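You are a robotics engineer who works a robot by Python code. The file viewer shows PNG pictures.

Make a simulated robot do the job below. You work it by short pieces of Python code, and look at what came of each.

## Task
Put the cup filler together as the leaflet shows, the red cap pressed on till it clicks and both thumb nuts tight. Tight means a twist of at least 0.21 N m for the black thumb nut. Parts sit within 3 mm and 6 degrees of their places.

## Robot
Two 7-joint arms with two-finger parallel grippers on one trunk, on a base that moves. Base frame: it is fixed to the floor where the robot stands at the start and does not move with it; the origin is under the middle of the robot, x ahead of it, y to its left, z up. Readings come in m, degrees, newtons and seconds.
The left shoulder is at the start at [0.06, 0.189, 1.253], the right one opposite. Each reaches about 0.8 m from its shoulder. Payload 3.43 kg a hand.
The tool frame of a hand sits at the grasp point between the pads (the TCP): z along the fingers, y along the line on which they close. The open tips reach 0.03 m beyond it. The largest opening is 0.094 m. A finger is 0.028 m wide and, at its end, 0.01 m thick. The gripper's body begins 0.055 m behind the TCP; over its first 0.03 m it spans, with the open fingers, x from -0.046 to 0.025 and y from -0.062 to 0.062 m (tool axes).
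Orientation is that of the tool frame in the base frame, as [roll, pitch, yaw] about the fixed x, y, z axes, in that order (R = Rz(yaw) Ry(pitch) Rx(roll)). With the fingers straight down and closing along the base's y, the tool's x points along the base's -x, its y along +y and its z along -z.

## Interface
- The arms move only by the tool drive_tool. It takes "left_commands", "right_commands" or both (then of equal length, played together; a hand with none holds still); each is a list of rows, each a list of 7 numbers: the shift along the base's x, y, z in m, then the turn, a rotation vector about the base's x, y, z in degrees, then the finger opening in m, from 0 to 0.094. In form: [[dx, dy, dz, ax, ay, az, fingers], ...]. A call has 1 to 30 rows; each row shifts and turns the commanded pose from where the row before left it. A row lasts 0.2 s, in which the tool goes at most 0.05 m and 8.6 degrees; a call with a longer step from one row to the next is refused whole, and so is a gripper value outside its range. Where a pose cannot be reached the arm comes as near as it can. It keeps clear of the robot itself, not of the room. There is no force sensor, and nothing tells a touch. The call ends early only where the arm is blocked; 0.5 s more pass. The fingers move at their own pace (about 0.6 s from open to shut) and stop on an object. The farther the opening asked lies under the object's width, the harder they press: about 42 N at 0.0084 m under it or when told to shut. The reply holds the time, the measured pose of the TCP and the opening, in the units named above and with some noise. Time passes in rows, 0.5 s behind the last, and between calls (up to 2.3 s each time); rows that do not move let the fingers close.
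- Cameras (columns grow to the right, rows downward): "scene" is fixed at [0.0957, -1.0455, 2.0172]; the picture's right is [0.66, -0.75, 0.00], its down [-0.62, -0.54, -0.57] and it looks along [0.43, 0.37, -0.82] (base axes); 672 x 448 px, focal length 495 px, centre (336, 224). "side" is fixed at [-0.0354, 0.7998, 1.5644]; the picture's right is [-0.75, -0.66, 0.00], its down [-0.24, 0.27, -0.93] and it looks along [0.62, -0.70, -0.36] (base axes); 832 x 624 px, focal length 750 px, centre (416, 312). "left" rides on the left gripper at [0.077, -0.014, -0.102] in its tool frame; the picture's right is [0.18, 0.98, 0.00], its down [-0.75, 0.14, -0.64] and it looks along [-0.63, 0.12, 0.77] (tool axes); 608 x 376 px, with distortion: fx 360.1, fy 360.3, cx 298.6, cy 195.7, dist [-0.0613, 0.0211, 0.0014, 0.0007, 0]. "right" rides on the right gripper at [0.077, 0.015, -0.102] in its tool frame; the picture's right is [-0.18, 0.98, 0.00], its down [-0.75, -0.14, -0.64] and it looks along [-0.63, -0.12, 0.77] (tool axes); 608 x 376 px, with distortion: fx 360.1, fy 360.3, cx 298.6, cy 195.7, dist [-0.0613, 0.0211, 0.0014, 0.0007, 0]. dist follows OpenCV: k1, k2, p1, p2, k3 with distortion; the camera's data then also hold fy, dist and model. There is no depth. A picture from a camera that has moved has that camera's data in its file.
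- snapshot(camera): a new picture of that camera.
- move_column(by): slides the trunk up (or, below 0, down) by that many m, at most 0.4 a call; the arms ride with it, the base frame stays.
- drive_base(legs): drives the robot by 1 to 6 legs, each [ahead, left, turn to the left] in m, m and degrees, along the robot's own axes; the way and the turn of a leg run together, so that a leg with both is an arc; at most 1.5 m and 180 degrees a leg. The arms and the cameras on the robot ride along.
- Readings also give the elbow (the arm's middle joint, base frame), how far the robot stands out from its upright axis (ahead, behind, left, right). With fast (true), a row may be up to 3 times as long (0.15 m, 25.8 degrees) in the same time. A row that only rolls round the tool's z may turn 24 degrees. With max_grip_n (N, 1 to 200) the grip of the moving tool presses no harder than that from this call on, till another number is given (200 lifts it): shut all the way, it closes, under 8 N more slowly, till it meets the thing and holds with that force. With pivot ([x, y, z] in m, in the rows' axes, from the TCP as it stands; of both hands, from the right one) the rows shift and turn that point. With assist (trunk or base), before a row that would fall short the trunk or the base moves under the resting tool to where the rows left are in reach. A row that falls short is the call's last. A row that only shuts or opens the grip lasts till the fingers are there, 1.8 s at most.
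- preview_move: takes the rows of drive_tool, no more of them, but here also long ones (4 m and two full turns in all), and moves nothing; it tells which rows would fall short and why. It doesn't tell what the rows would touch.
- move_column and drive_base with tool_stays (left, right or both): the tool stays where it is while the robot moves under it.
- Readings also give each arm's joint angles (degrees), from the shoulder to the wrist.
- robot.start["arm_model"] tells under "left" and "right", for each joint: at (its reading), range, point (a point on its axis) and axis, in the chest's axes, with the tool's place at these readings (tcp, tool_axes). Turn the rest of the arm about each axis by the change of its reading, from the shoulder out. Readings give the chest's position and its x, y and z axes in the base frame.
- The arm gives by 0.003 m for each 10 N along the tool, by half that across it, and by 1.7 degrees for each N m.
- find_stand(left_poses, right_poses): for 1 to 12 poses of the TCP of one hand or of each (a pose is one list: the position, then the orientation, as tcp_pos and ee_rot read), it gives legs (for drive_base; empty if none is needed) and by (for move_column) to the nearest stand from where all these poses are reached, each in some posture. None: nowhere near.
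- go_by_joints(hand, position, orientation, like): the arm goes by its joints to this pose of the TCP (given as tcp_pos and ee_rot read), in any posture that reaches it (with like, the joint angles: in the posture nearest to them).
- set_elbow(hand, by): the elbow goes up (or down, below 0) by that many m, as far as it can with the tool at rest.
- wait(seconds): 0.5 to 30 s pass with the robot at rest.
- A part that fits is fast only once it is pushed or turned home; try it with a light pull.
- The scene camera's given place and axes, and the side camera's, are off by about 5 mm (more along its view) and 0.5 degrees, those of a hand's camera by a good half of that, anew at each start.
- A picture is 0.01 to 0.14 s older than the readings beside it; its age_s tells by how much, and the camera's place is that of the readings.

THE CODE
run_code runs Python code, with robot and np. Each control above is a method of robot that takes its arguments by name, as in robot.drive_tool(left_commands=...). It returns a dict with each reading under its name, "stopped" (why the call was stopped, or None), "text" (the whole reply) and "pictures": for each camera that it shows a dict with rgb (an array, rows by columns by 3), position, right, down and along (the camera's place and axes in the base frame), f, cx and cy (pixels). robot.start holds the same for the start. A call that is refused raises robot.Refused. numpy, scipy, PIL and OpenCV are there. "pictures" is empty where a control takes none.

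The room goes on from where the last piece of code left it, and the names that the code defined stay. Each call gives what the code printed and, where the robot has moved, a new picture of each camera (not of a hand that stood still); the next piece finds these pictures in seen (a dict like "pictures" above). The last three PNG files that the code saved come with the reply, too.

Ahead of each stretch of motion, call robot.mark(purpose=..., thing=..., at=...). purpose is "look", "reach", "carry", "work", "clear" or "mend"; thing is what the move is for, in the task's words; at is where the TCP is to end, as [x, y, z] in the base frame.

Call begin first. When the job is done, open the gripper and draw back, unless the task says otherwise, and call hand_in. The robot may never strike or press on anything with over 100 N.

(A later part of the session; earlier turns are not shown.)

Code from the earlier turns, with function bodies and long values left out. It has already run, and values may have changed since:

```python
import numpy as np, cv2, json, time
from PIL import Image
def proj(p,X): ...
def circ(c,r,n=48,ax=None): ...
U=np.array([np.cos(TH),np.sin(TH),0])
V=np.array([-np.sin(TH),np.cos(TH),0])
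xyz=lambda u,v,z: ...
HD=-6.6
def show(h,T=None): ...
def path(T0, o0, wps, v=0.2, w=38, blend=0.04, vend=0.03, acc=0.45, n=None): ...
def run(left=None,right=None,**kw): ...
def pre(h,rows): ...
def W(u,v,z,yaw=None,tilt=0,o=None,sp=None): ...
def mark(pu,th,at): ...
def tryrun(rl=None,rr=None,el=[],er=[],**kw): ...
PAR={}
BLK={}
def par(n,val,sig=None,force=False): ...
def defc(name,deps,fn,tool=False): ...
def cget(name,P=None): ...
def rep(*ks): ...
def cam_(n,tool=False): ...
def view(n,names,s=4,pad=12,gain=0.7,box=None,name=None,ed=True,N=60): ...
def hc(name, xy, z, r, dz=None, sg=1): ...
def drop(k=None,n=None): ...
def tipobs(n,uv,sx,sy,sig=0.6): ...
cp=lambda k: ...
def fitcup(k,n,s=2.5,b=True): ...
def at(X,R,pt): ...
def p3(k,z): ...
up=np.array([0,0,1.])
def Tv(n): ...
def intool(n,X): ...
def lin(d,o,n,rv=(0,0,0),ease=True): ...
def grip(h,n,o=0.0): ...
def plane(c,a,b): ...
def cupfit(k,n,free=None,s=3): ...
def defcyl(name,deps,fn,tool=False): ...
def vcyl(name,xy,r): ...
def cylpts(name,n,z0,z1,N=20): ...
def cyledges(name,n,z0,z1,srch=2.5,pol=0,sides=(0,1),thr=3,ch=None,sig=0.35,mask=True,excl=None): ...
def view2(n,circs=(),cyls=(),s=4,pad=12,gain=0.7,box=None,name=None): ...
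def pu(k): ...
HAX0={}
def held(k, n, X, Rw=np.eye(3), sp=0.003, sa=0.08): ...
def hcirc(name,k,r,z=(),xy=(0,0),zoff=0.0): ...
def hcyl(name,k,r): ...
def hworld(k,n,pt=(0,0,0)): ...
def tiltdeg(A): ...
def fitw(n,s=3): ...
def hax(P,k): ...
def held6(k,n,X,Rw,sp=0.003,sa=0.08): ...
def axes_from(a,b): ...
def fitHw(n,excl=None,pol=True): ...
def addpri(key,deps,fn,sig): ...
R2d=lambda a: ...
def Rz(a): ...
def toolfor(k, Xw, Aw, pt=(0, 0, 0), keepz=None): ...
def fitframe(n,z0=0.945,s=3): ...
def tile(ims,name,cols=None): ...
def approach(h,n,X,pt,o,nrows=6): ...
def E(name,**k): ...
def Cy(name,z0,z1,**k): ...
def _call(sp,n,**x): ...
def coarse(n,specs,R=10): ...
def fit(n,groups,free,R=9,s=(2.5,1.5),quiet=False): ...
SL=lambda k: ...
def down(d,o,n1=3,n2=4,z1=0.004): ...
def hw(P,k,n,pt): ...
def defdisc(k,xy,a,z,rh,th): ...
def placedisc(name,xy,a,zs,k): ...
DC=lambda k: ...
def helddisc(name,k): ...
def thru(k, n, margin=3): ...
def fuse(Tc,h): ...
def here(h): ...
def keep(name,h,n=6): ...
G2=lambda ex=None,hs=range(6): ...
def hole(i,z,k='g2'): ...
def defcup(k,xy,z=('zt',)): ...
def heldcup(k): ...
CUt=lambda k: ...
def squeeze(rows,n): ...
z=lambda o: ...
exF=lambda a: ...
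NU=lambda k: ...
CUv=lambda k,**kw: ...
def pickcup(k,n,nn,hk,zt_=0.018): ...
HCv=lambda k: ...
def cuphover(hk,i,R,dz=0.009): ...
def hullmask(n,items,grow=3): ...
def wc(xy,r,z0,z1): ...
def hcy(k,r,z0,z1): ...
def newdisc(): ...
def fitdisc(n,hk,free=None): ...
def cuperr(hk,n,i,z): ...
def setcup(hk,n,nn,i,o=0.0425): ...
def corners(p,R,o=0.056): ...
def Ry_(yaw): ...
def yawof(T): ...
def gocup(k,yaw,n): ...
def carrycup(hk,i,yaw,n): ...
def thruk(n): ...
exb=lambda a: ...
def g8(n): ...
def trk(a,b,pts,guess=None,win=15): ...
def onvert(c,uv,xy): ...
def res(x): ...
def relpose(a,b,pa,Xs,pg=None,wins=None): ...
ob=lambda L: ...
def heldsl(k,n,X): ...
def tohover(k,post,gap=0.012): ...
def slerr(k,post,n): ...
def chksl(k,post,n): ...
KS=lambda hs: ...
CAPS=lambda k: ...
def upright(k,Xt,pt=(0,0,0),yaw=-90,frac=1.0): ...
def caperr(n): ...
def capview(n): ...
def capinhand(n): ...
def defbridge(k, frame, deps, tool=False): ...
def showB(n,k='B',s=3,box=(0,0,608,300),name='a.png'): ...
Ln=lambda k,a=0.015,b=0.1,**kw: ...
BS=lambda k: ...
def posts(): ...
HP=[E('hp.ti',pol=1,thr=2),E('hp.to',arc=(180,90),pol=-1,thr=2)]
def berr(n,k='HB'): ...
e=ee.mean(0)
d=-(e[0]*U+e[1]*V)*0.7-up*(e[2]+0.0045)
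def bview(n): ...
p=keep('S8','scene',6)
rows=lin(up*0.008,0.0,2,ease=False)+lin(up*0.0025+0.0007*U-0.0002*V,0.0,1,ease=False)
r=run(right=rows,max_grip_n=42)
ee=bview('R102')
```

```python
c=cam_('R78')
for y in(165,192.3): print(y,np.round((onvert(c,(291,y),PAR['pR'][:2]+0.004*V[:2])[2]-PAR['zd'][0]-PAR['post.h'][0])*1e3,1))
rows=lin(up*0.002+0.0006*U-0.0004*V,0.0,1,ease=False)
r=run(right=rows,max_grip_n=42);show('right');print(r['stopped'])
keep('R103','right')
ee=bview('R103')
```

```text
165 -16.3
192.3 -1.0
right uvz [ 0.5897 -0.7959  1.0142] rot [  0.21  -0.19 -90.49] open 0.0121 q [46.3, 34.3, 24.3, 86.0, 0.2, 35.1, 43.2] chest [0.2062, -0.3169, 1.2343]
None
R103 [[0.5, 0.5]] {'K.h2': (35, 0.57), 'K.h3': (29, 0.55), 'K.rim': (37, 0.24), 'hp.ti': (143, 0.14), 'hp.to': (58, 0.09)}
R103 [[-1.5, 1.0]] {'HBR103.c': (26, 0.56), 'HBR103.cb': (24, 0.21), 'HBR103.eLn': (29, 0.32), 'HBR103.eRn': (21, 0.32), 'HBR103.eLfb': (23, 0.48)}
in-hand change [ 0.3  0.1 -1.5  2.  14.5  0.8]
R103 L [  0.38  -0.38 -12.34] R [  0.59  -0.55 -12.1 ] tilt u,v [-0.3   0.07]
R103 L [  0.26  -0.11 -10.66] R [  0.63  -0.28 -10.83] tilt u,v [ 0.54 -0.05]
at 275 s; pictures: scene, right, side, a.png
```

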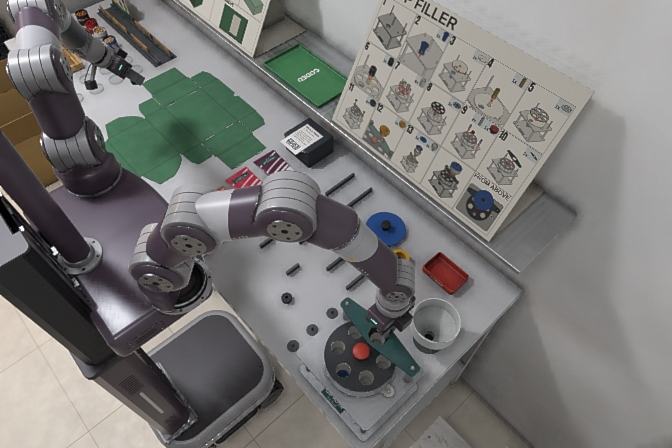

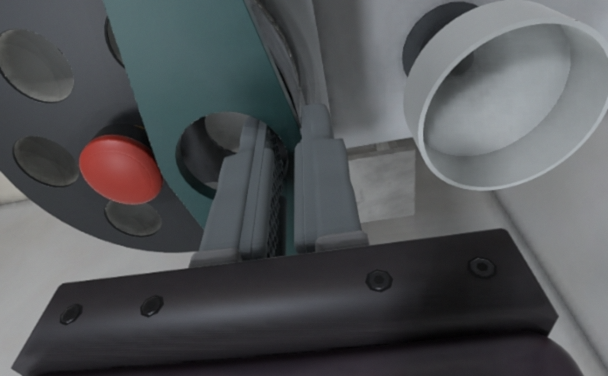

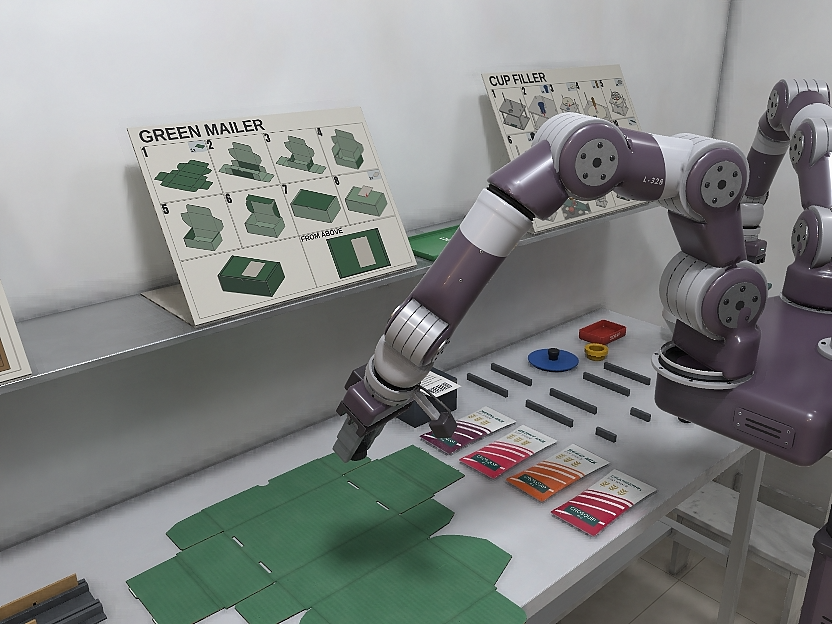

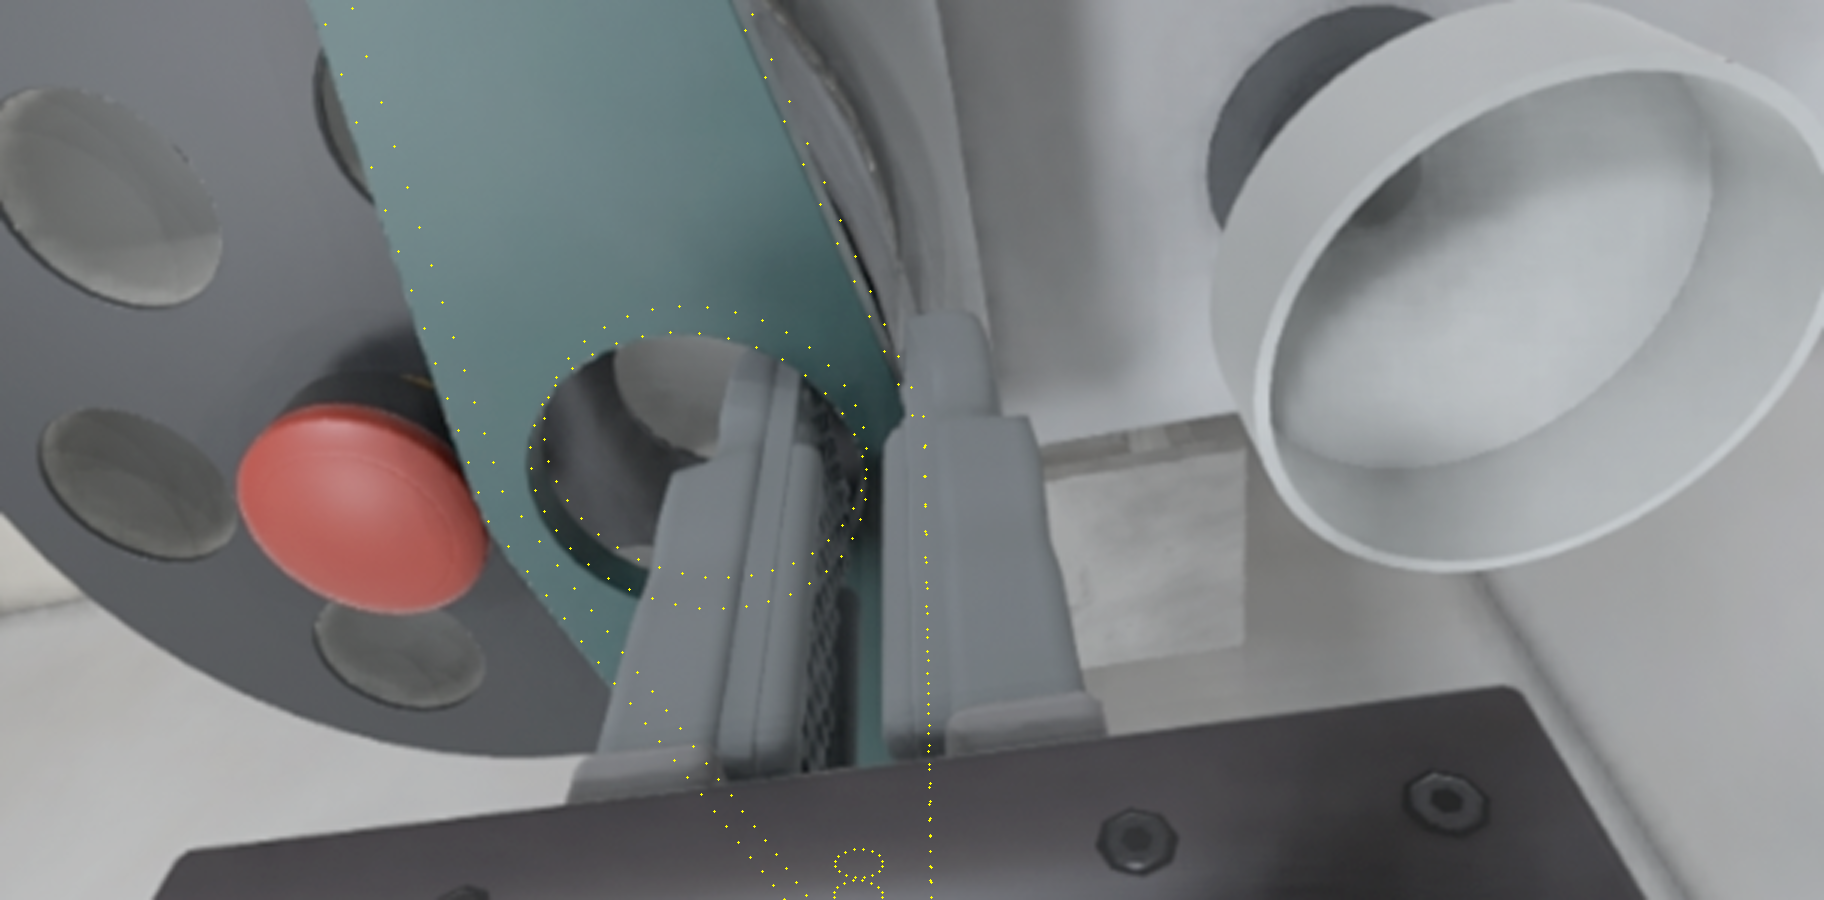

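```python
mark('carry','green bridge',Tv('R103')[:3,3]-up*0.0135)
rows=lin(-up*0.007-0.0003*U,0.0,4,ease=False)
r=run(right=rows,max_grip_n=42);show('right');print(r['stopped'])
keep('R104','right')
ee=bview('R104')
```

```text
right uvz [ 0.5903 -0.797   1.0096] rot [  0.12  -0.27 -90.57] open 0.0121 q [46.3, 34.9, 24.5, 85.6, -0.2, 34.7, 43.5] chest [0.2054, -0.316, 1.2351]
None
R104 [[1.5, 0.0]] {'K.h2': (32, 0.62), 'K.h3': (28, 0.44), 'K.rim': (37, 0.37), 'hp.ti': (136, 0.13), 'hp.to': (56, 0.11)}
R104 [[-1.0, 1.5]] {'HBR104.c': (25, 0.48), 'HBR104.cb': (24, 0.24), 'HBR104.eLn': (30, 0.4), 'HBR104.eRn': (21, 0.32), 'HBR104.eLfb': (23, 0.45)}
in-hand change [ 0.2  0.  -1.3  1.9 12.3  0.4]
R104 L [  0.32  -0.69 -16.19] R [  0.34  -0.86 -15.64] tilt u,v [-0.21  0.16]
R104 L [  0.24  -0.47 -14.68] R [  0.33  -0.64 -14.52] tilt u,v [0.5  0.05]
at 276 s; pictures: scene, right, side, a.png
```

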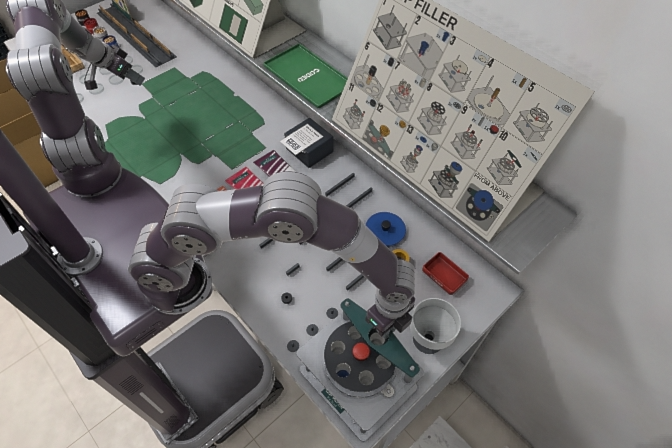

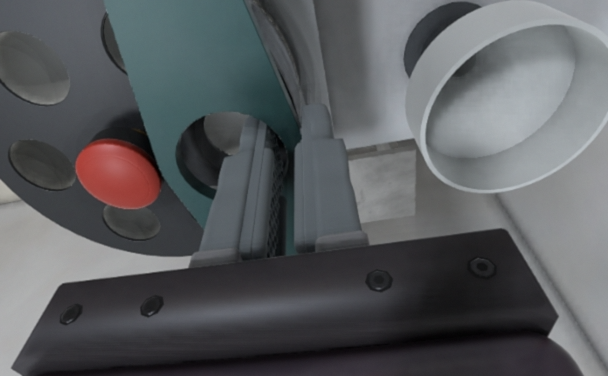

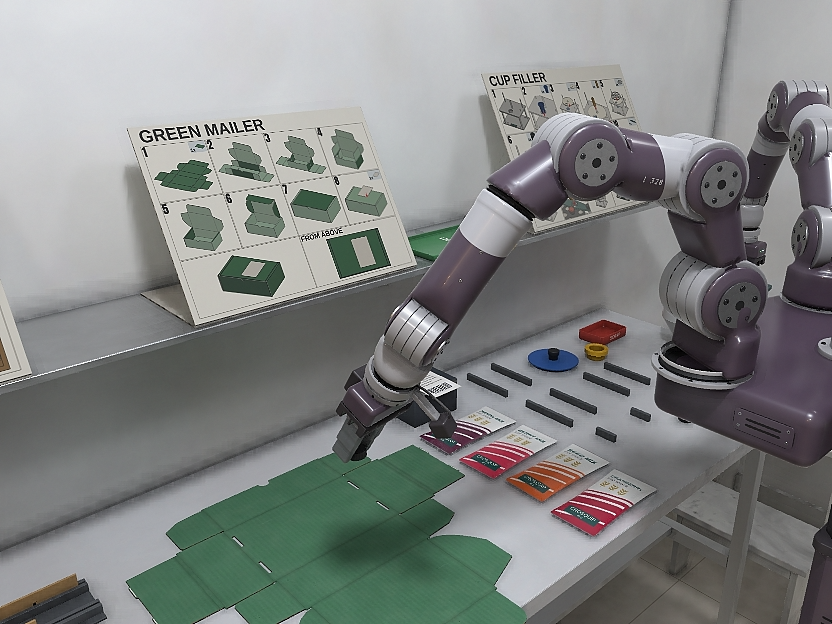

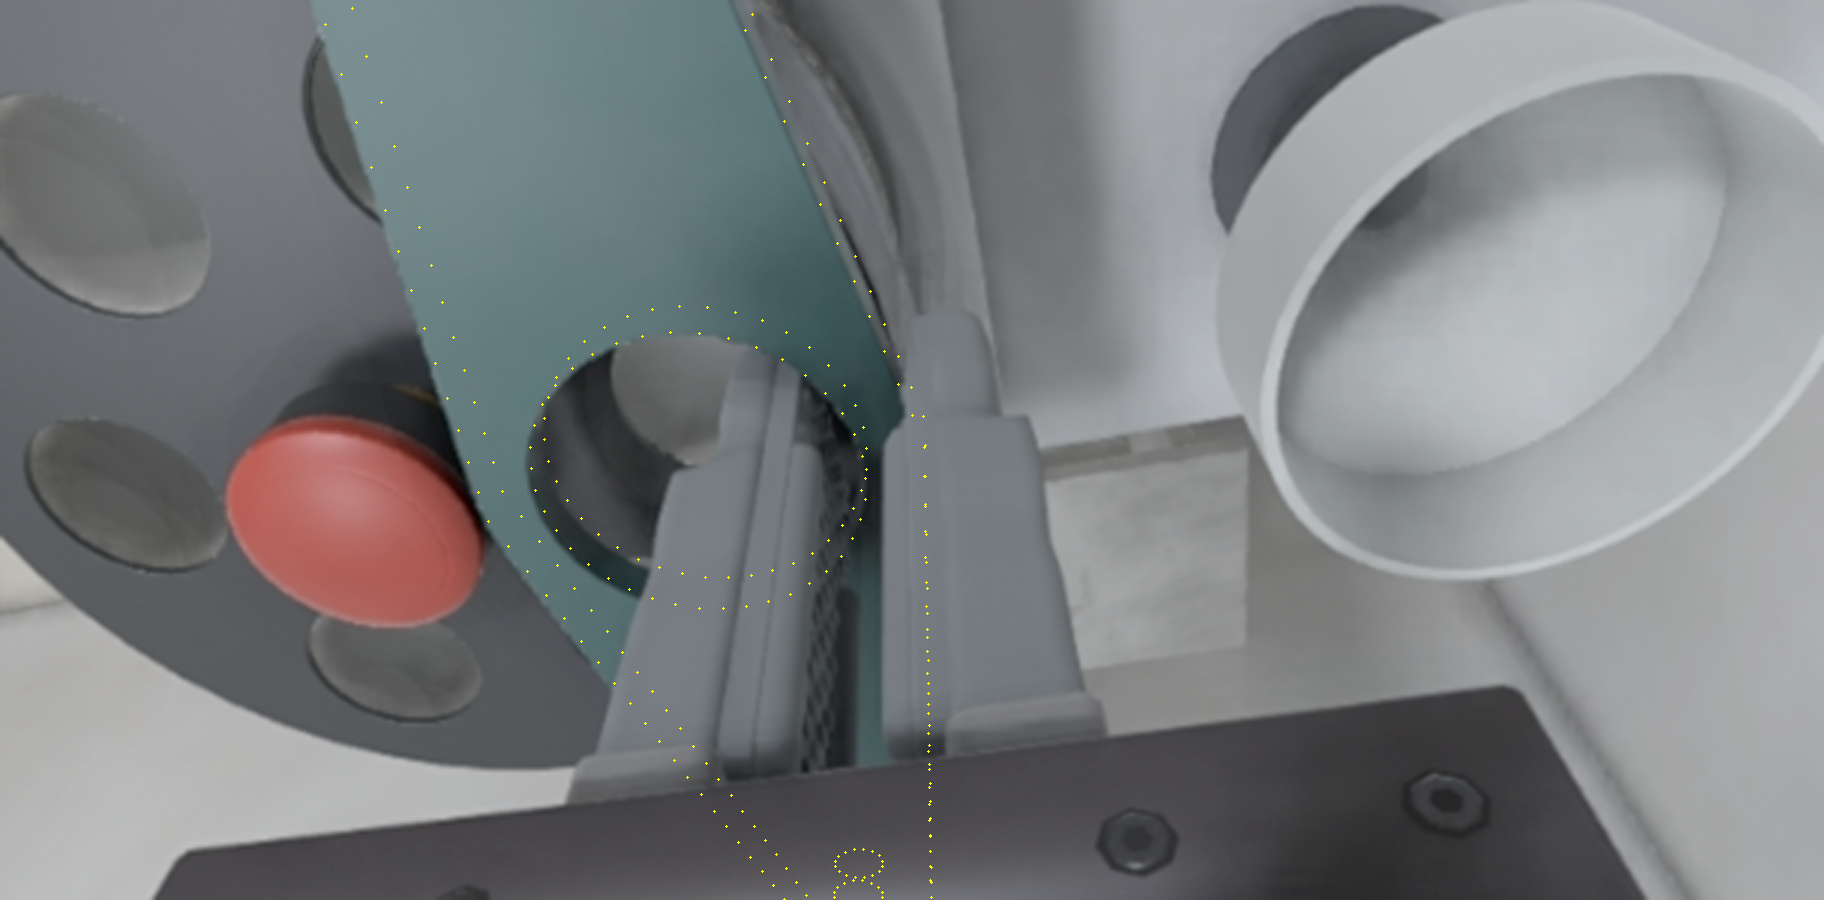

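```python
mark('mend','green bridge',Tv('R104')[:3,3]-up*0.009)
rows=lin(-0.0005*U+0.0011*V,0.0,3,ease=False)
r=run(right=rows,max_grip_n=42);show('right');print(r['stopped'])
keep('R105','right')
ee=bview('R105')
p=keep('S9','scene',10);a=cv2.resize(np.clip(p['rgb'],0,255).astype(np.uint8)[280:420,300:470],None,fx=7,fy=7,interpolation=cv2.INTER_CUBIC)
c=cam_('S9')
for nm in('pL','pR'):
    for zz,rr in((PAR['zd'][0],0.009),(0.9743,0.009),(0.9993,0.003)):
        for x,y in proj(c,circ(np.r_[PAR[nm],zz],rr,16)): cv2.circle(a,(int((x-300+.5)*7),int((y-280+.5)*7)),1,(255,255,0),-1)
Image.fromarray(a).save('b.png')
```

```text
right uvz [ 0.5893 -0.7961  1.0054] rot [  0.24  -0.15 -90.63] open 0.0121 q [46.4, 35.1, 24.8, 85.8, 0.2, 34.0, 43.1] chest [0.205, -0.3174, 1.2361]
None
R105 [[1.0, -0.5]] {'K.h2': (35, 0.46), 'K.h3': (30, 0.42), 'K.rim': (36, 0.3), 'hp.ti': (132, 0.1), 'hp.to': (54, 0.09)}
R105 [[-1.5, 1.0]] {'HBR105.c': (23, 0.44), 'HBR105.cb': (22, 0.2), 'HBR105.eLn': (30, 0.24), 'HBR105.eRn': (21, 0.38), 'HBR105.eLfb': (22, 0.44)}
in-hand change [ 0.2  0.1 -1.6 -0.9  5.1  1.4]
R105 L [ -0.39   0.05 -19.64] R [ -0.31  -0.13 -19.58] tilt u,v [-0.3   0.02]
R105 L [ -0.49   0.28 -18.11] R [ -0.13   0.11 -17.88] tilt u,v [-0.01  0.07]
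at 277 s; pictures: scene, right, side, a.png, b.png
```

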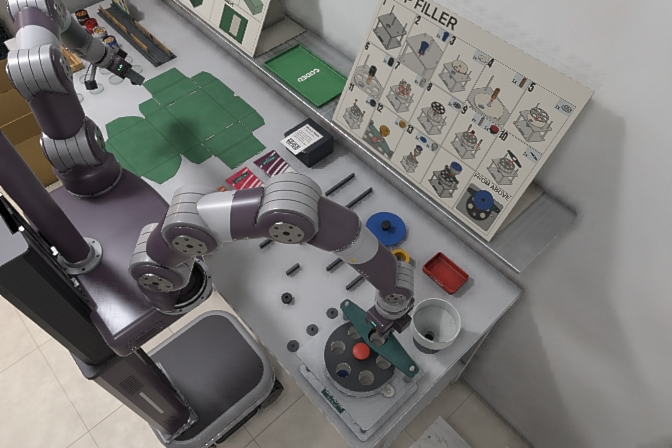

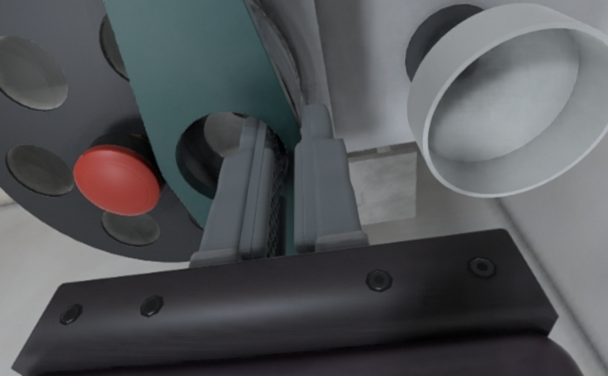

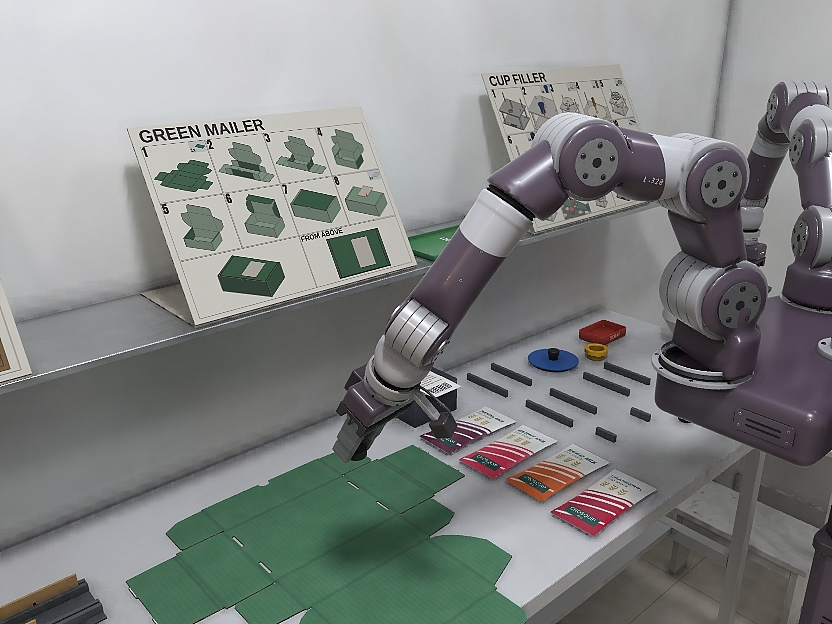

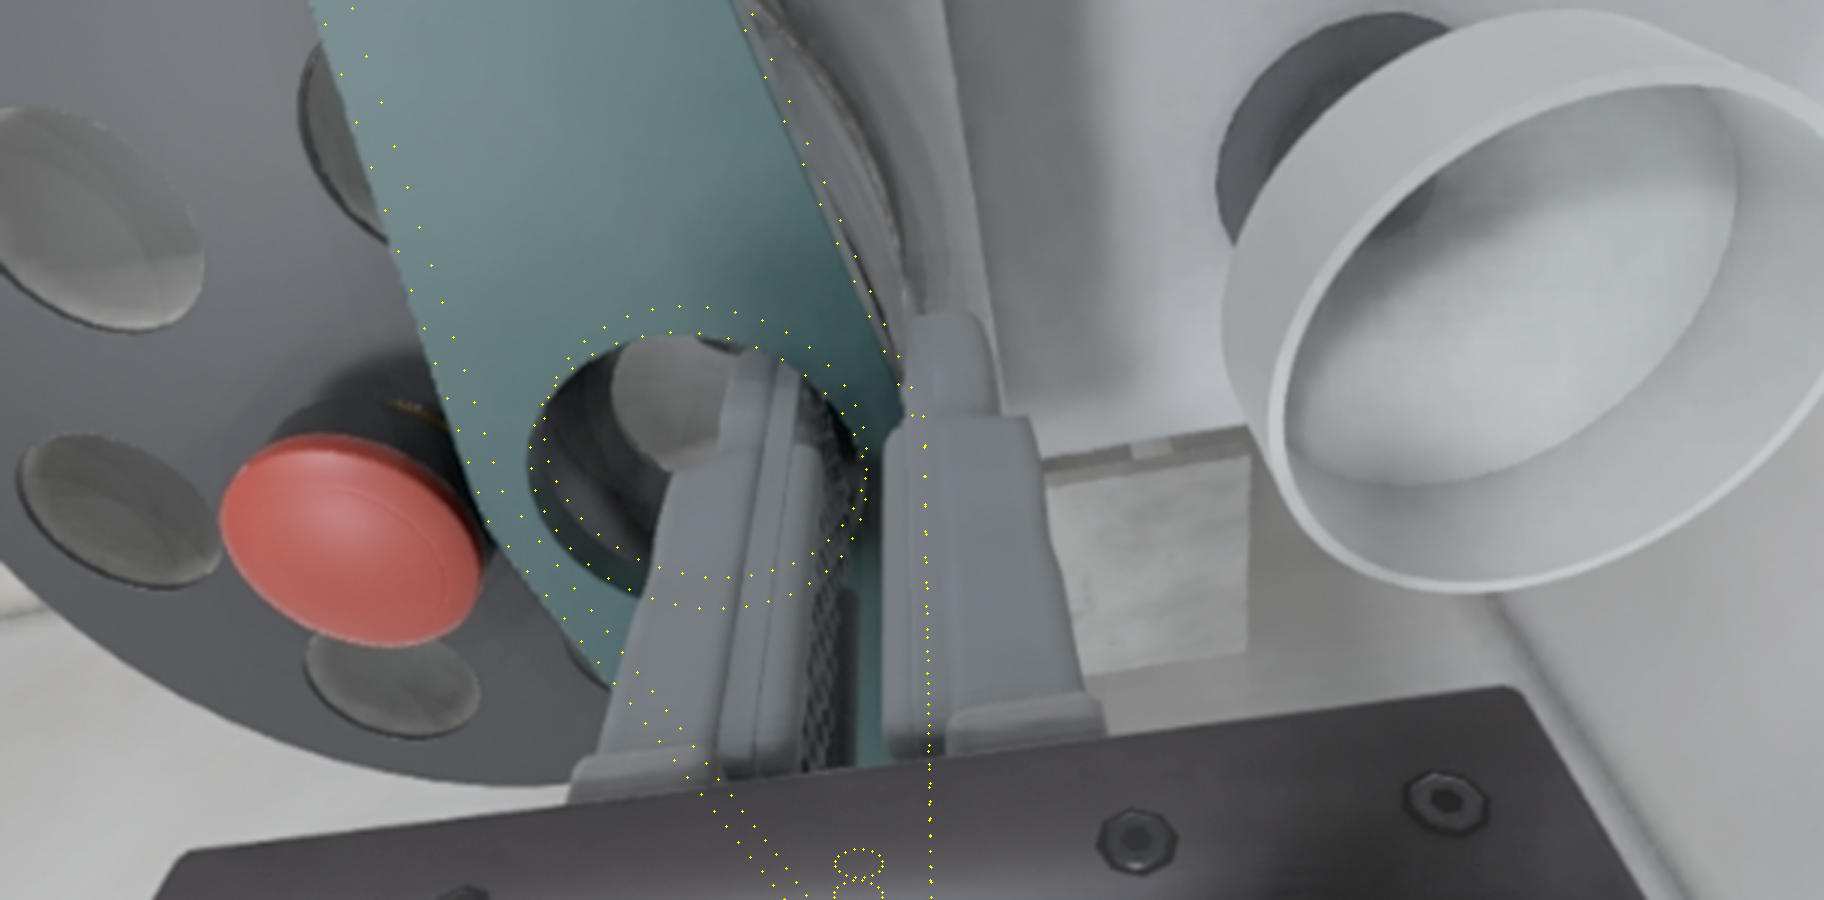

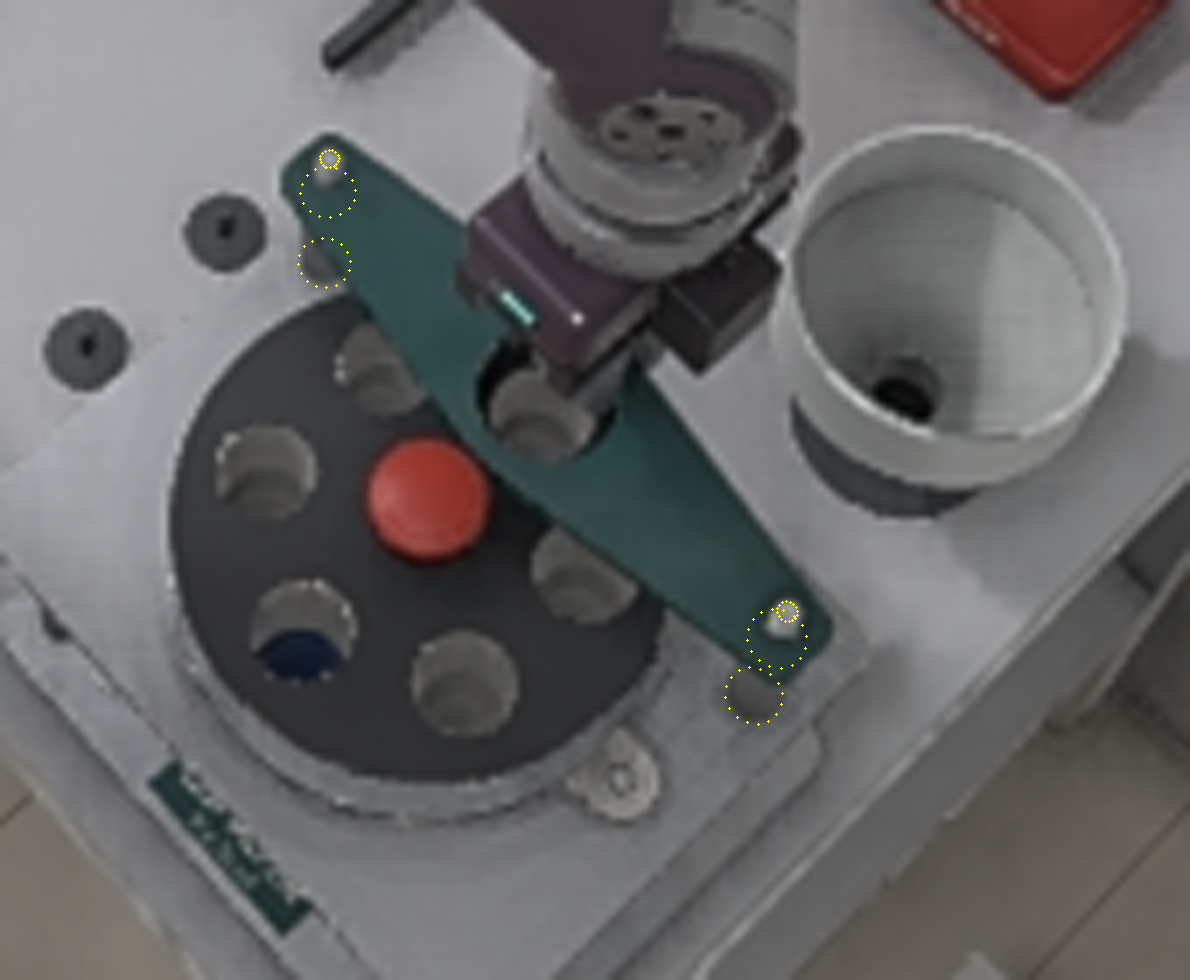

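```python
mark('carry','green bridge',Tv('R105')[:3,3]-up*0.0065)
rows=lin(-up*0.0072+0.0002*U,0.0,3,ease=False)
r=run(right=rows,max_grip_n=42);show('right');print(r['stopped'])
keep('R106','right')
ee=bview('R106')
```

```text
right uvz [ 0.588  -0.796   1.0014] rot [  0.13  -0.22 -90.66] open 0.0121 q [46.4, 35.8, 24.9, 85.3, 0.1, 33.7, 43.3] chest [0.2053, -0.317, 1.236]
None
R106 [[-1.0, -0.5]] {'K.h2': (33, 0.37), 'K.h3': (32, 0.57), 'K.rim': (34, 0.37), 'hp.ti': (127, 0.11), 'hp.to': (52, 0.1)}
R106 [[-1.5, 1.0]] {'HBR106.c': (23, 0.69), 'HBR106.cb': (19, 0.39), 'HBR106.eLn': (30, 0.34), 'HBR106.eRn': (20, 0.91), 'HBR106.eLfb': (19, 0.39)}
in-hand change [-1.1 -1.5  1.6 -1.  14.3  3.3]
R106 L [ -0.22  -0.3  -24.18] R [ -0.32  -0.47 -23.83] tilt u,v [-0.25  0.1 ]
R106 L [ -2.12  -1.39 -25.91] R [ -1.56  -1.56 -25.38] tilt u,v [0.57 0.15]
at 277 s; pictures: scene, right, side, a.png
```

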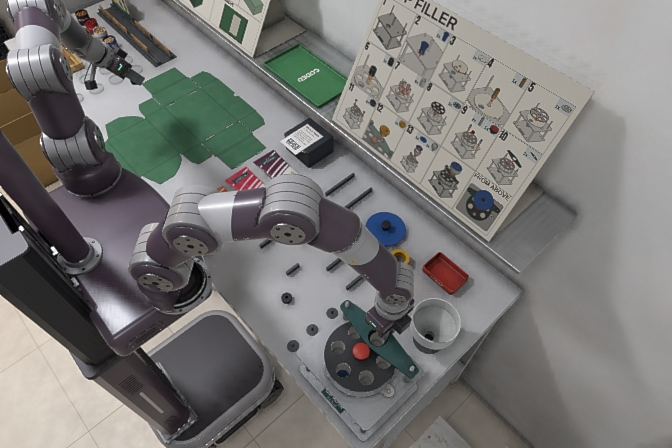

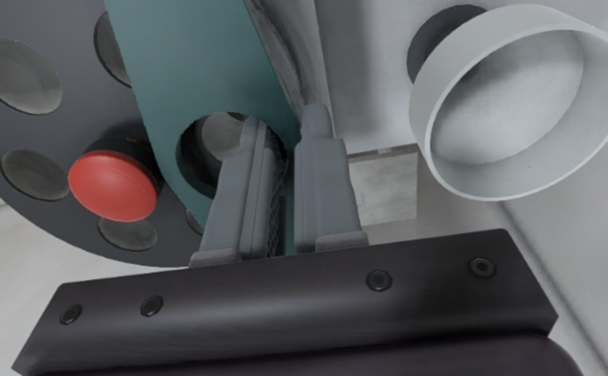

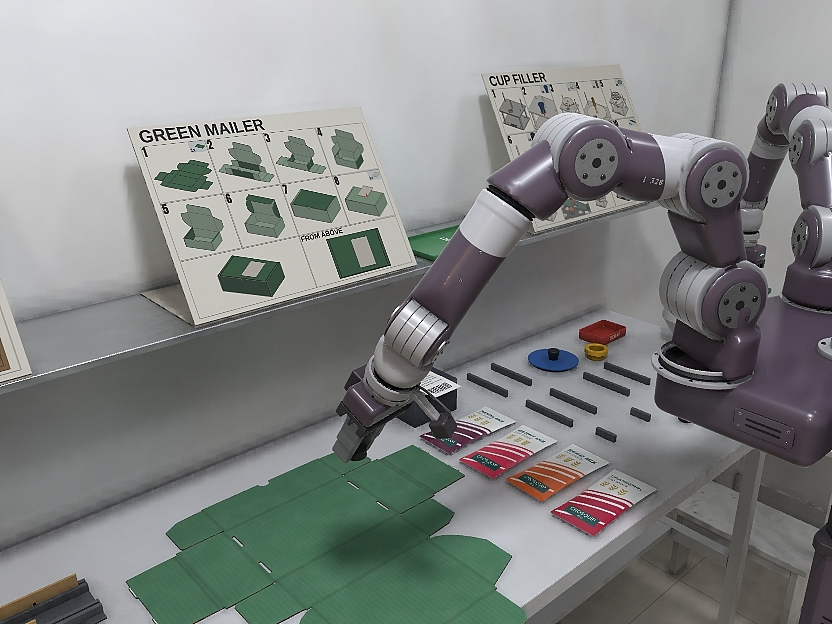

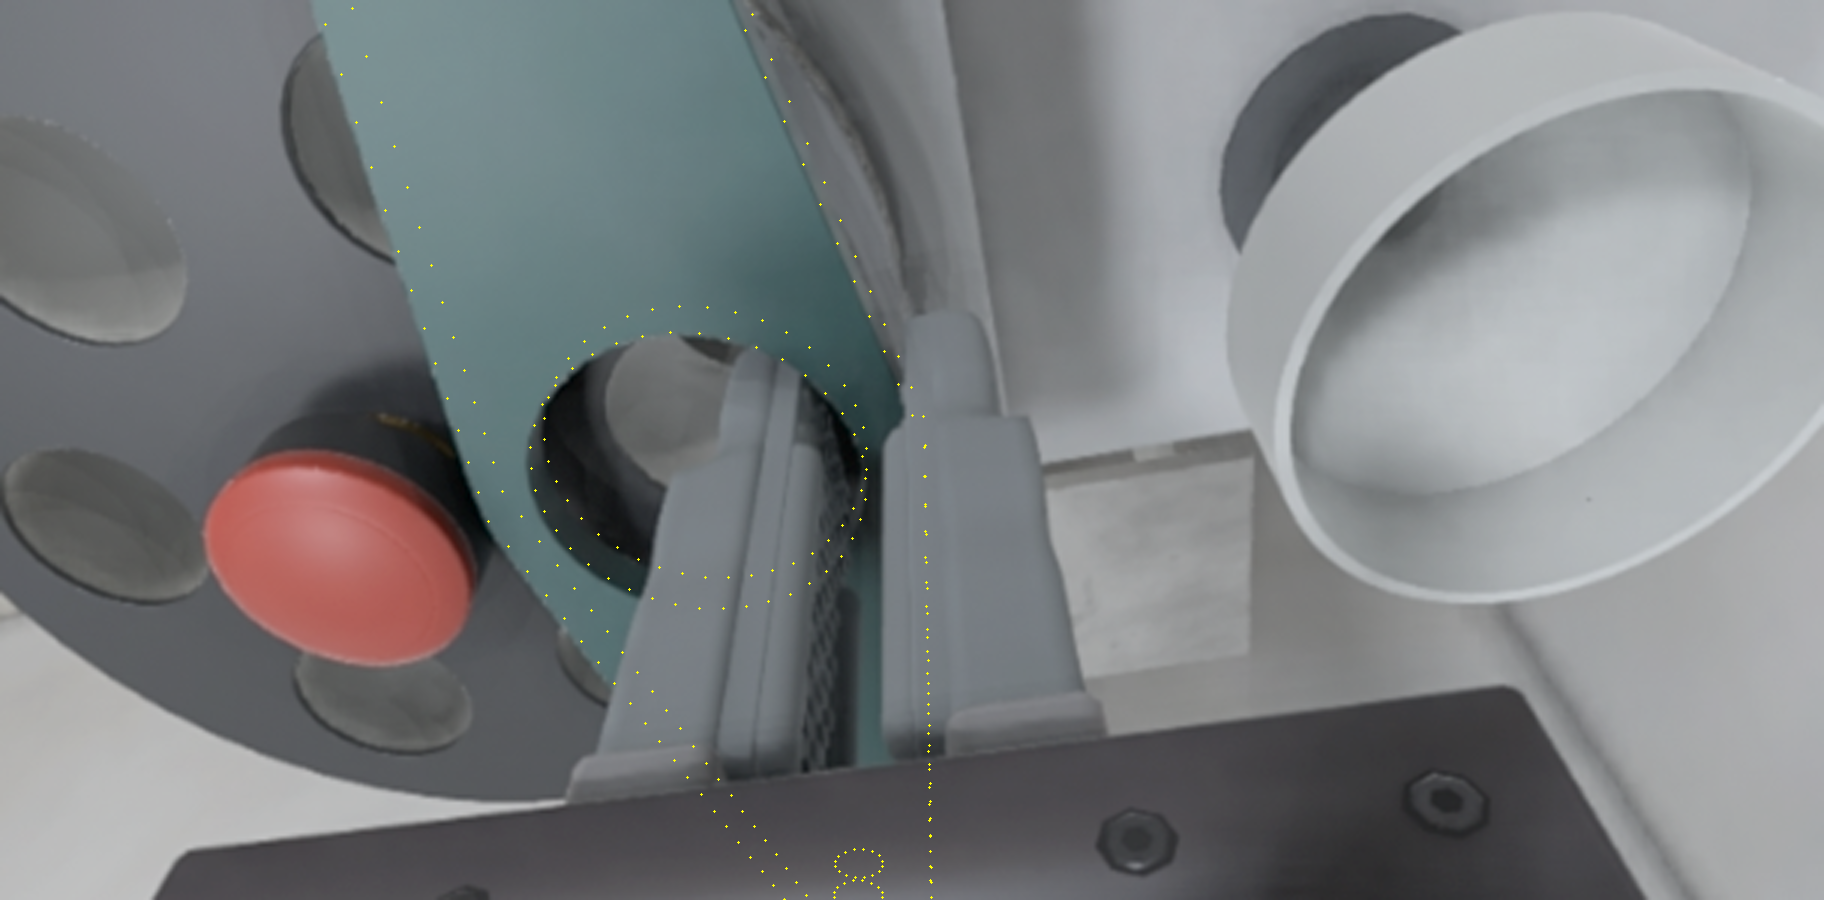

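```python
mark('clear','green bridge',Tv('R106')[:3,3]+up*0.05)
run(right=[z(0.024)]);show('right')
keep('R107','right')
fit('R107',[KS([2,3])+[E('K.rim',arc=(180,115),pol=1)]+HP],['vd.R107'],R=4)
m,an,Lp=posts()
par('B2',m.copy(),[0.0006]*2);par('B2.a',np.array([an]),[0.005]);par('B2.z',np.array([0.984]),[0.002])
defbridge('B2',lambda P:(np.r_[P['B2'],P['B2.z'][0]],Rz(P['B2.a'][0])),['B2','B2.a','B2.z'])
fit('R107',[[E('B2.c',arc=(0,50),thr=2),BS('B2')[2],BS('B2')[4],BS('B2')[5]]],['B2','B2.a','B2.z'],R=4);rep('B2.z');print(pu('B2'),np.degrees(PAR['B2.a'])-HD)
showB('R107','B2')
print(cget('nut2.to'),cget('nut2.ti'),cget('nut2.b'));rep('nut.h','nut.ro','nut.ri','zt')
par('nut1',xyz(0.513,-0.513,0)[:2],[0.004]*2)
defc('nut1.to',['nut1','zt','nut.h','nut.ro'],lambda P:(np.r_[P['nut1'],P['zt'][0]+P['nut.h'][0]],P['nut.ro'][0],None))
defc('nut1.ti',['nut1','zt','nut.h','nut.ri'],lambda P:(np.r_[P['nut1'],P['zt'][0]+P['nut.h'][0]],P['nut.ri'][0],None))
defc('nut1.b',['nut1','zt','nut.ro'],lambda P:(np.r_[P['nut1'],P['zt'][0]],P['nut.ro'][0],None))
fit('R47',[NU('nut1')[:1]],['nut1'],R=5);print(pu('nut1'))
view2('R47',['nut1.to','nut1.ti','nut1.b'],[],s=10,box=(210,140,290,220),name='b.png')
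```

```text
right uvz [ 0.5877 -0.7958  0.9981] rot [  0.    -0.2  -90.59] open 0.0238 q [46.3, 36.1, 25.1, 85.3, -0.1, 33.3, 43.5] chest [0.2053, -0.3173, 1.2369]
R107 [[-1.5, 0.5]] {'K.h2': (31, 0.43), 'K.h3': (30, 0.6), 'K.rim': (26, 0.09), 'hp.ti': (123, 0.12), 'hp.to': (50, 0.08)}
R107 [[-1.0, -0.5]] {'B2.c': (28, 0.65), 'B2.eLn': (29, 0.29), 'B2.eRf': (18, 0.12), 'B2.eLfb': (17, 0.61)}
B2.z [983.01] +- [0.2]
[ 0.5639 -0.7955] [-0.239]
(array([ 0.9313, -0.0686,  0.8127]), 0.013427857479584028, None) (array([ 0.9313, -0.0686,  0.8127]), 0.004293235668312857, None) (array([ 0.9313, -0.0686,  0.7993]), 0.013427857479584028, None)
nut.h [13.45] +- [0.18]
nut.ro [13.43] +- [0.13]
nut.ri [4.29] +- [0.05]
zt [799.25] +- [0.24]
R47 [[4.5, 5.0]] {'nut1.ti': (15, 0.16)}
[ 0.5199 -0.5149]
at 278 s; pictures: scene, right, side, a.png, b.png
```

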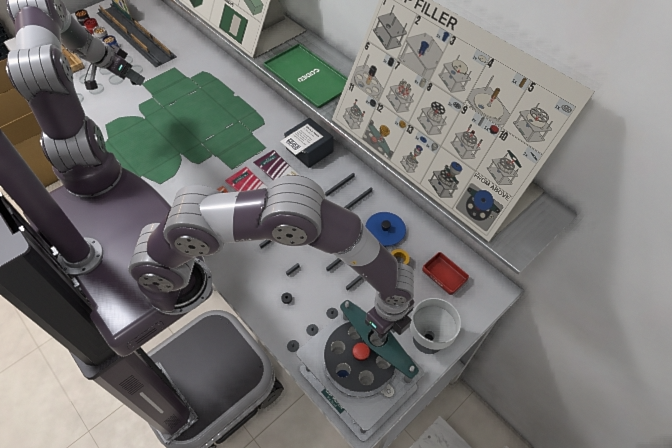

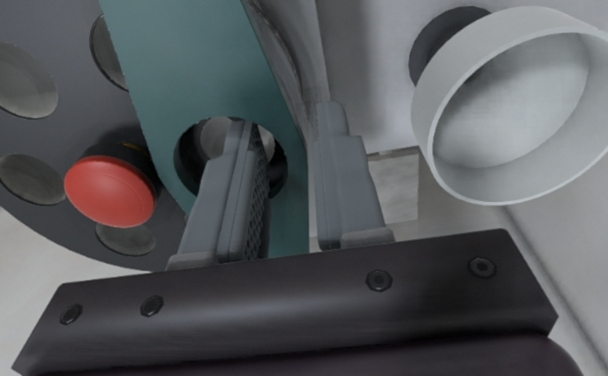

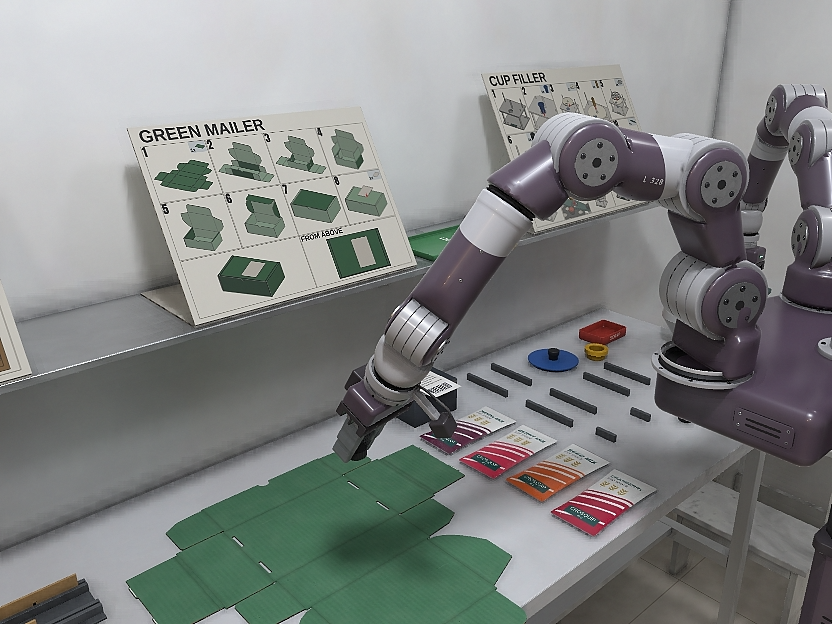

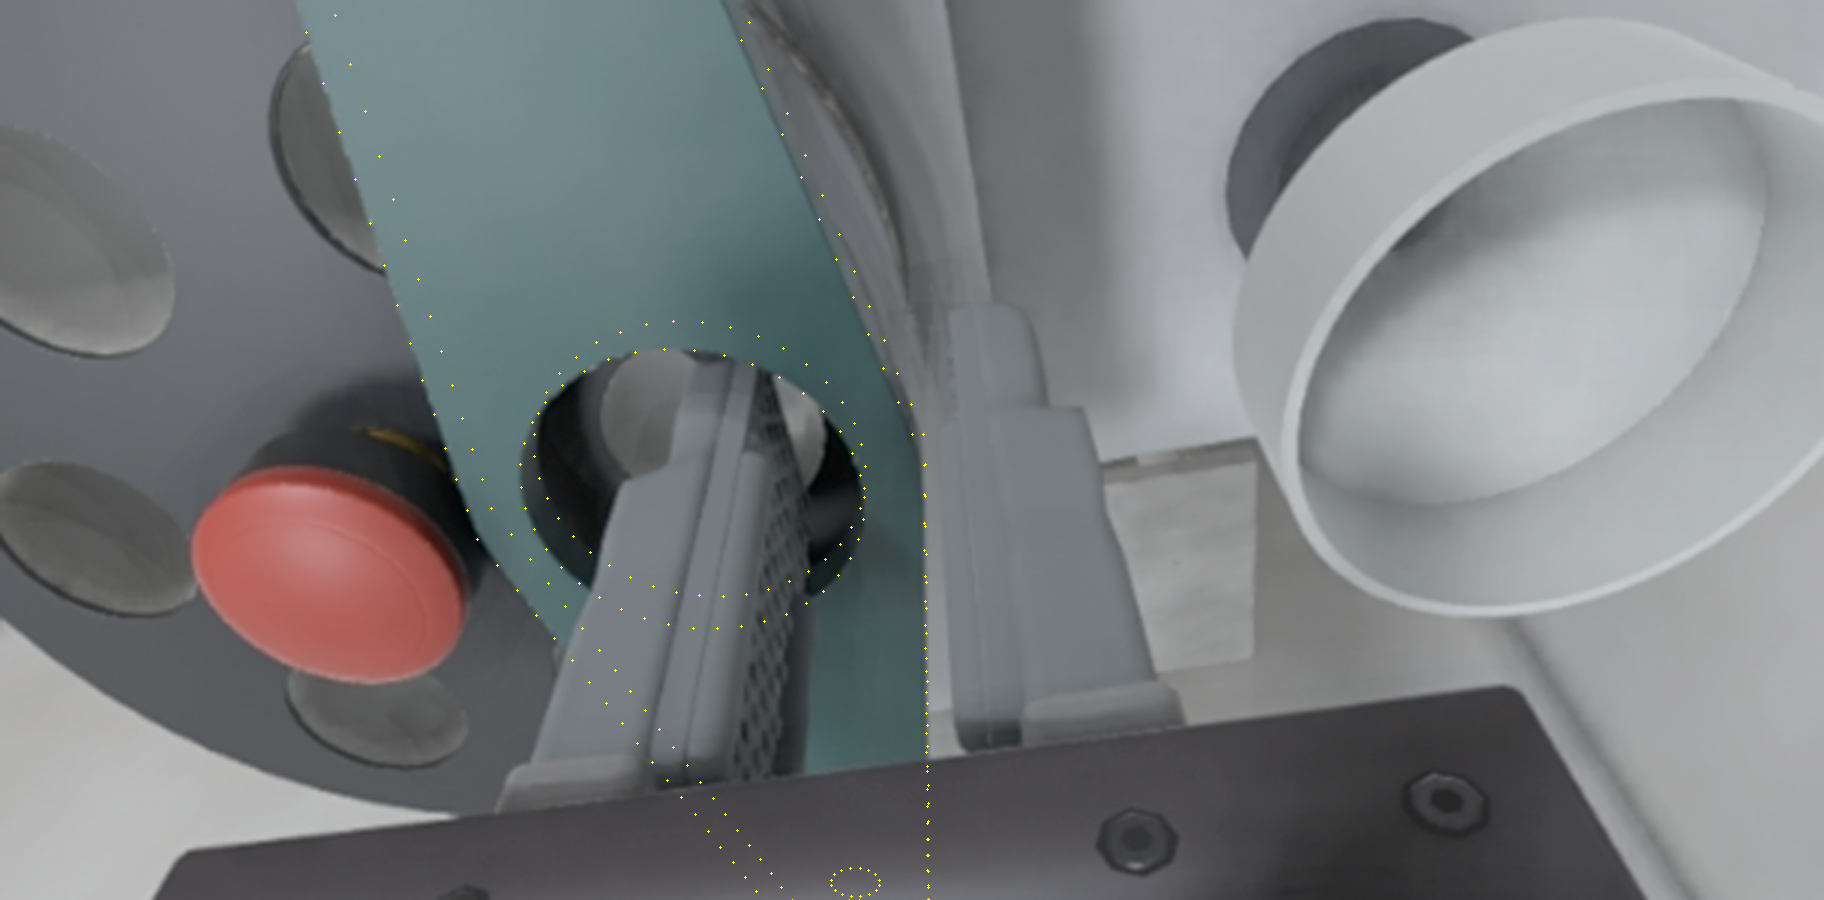

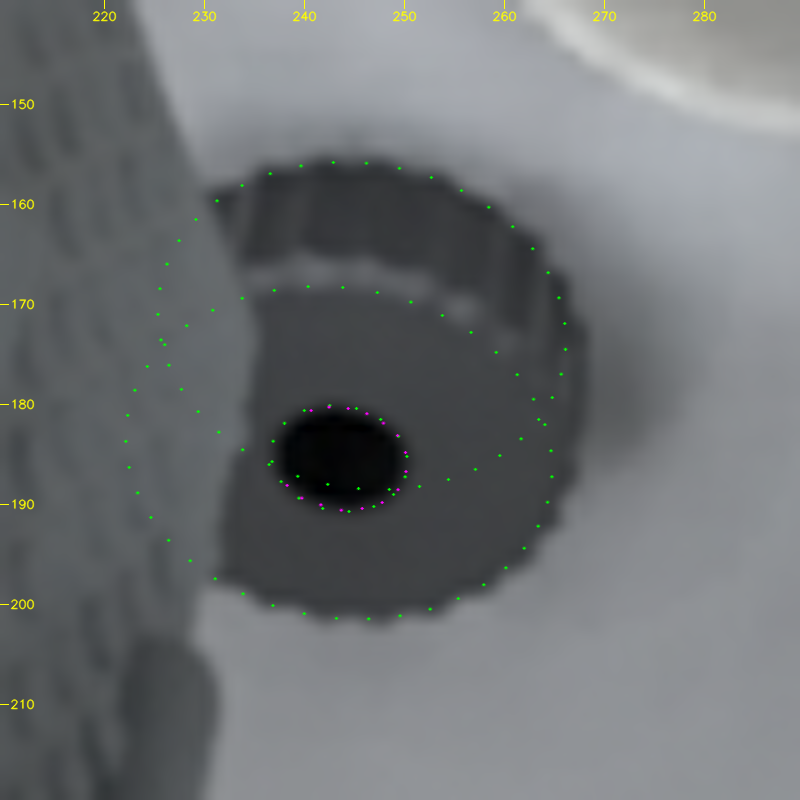

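```python
T0=here('right');p0=T0[:3,3]
u,v=pu('nut1')
rows=lin(up*0.025,0.024,2,ease=False)
T1=T0.copy();T1[:3,3]+=up*0.025
rows+=path(T1,0.024,[(p0+up*0.062,Ry_(-86),0.026),W(0.57,-0.60,1.05,-40,0,0.04),W(u+0.01,v-0.01,0.96,-8,0,0.046),W(u,v,0.91,2,0,0.046),W(u,v,0.868,5,0,0.046)],v=0.22,w=40,blend=0.035)
print(len(rows))
# check the later stages too
Tn=np.eye(4);Tn[:3,3]=xyz(u,v,0.868);Tn[:3,:3]=Ry_(5)
r2=path(Tn,0.046,[W(u,v,0.8315,5),W(u,v,0.95,20),W(0.55,-0.62,1.06,50),W(0.5645,-0.895,1.075,100),W(0.5645,-0.895,1.02,100)])
print(pre('right',squeeze(rows,10)+squeeze(r2,10)+[[0,0,0,0,0,-40,0.03]]*8))
mark('reach','thumb nut',xyz(u,v,0.8315))
```

```text
17
every row is in reach
at 278 s; pictures: scene, side
```

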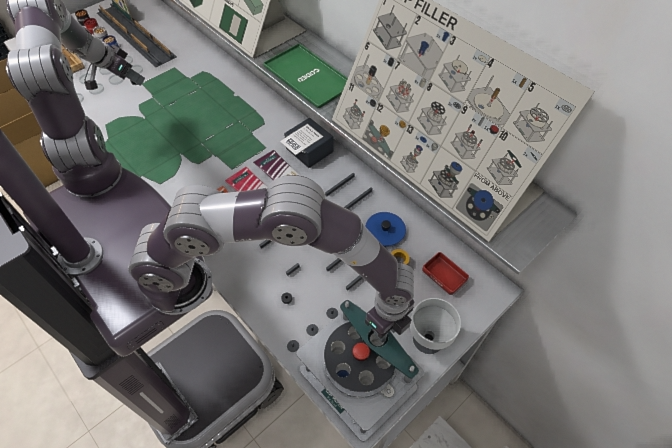

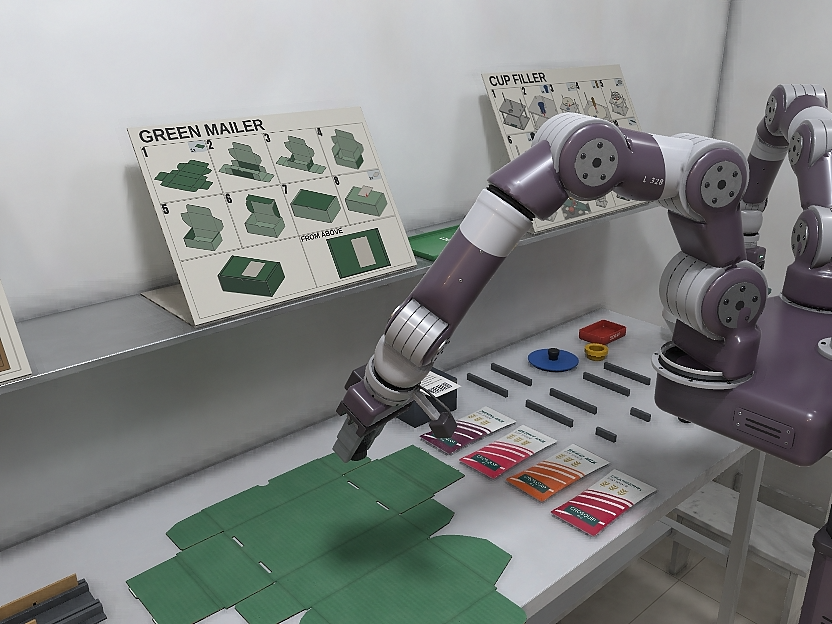

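```python
tryrun(None,rows)
keep('R108','right')
fit('R108',[NU('nut1')[:1]],['nut1','vd.R108'],R=8)
X=np.r_[PAR['nut1'],PAR['zt'][0]+PAR['nut.h'][0]];print(intool('R108',X),pu('nut1'))
view2('R108',['nut1.to','nut1.ti','nut1.b'],[],s=8,box=(220,30,370,170),name='a.png')
```

```text
right uvz [ 0.5216 -0.5149  0.8685] rot [-0.29  0.1   4.87] open 0.046 q [7.8, 33.2, 53.9, 104.6, 1.3, -11.7, -14.7] chest [0.2057, -0.3165, 1.2407]
R108 [[5.0, -0.5]] {'nut1.ti': (27, 0.16)}
[0.0013 0.0028 0.0559] [ 0.5199 -0.5147]
at 283 s; pictures: scene, right, side, a.png
```

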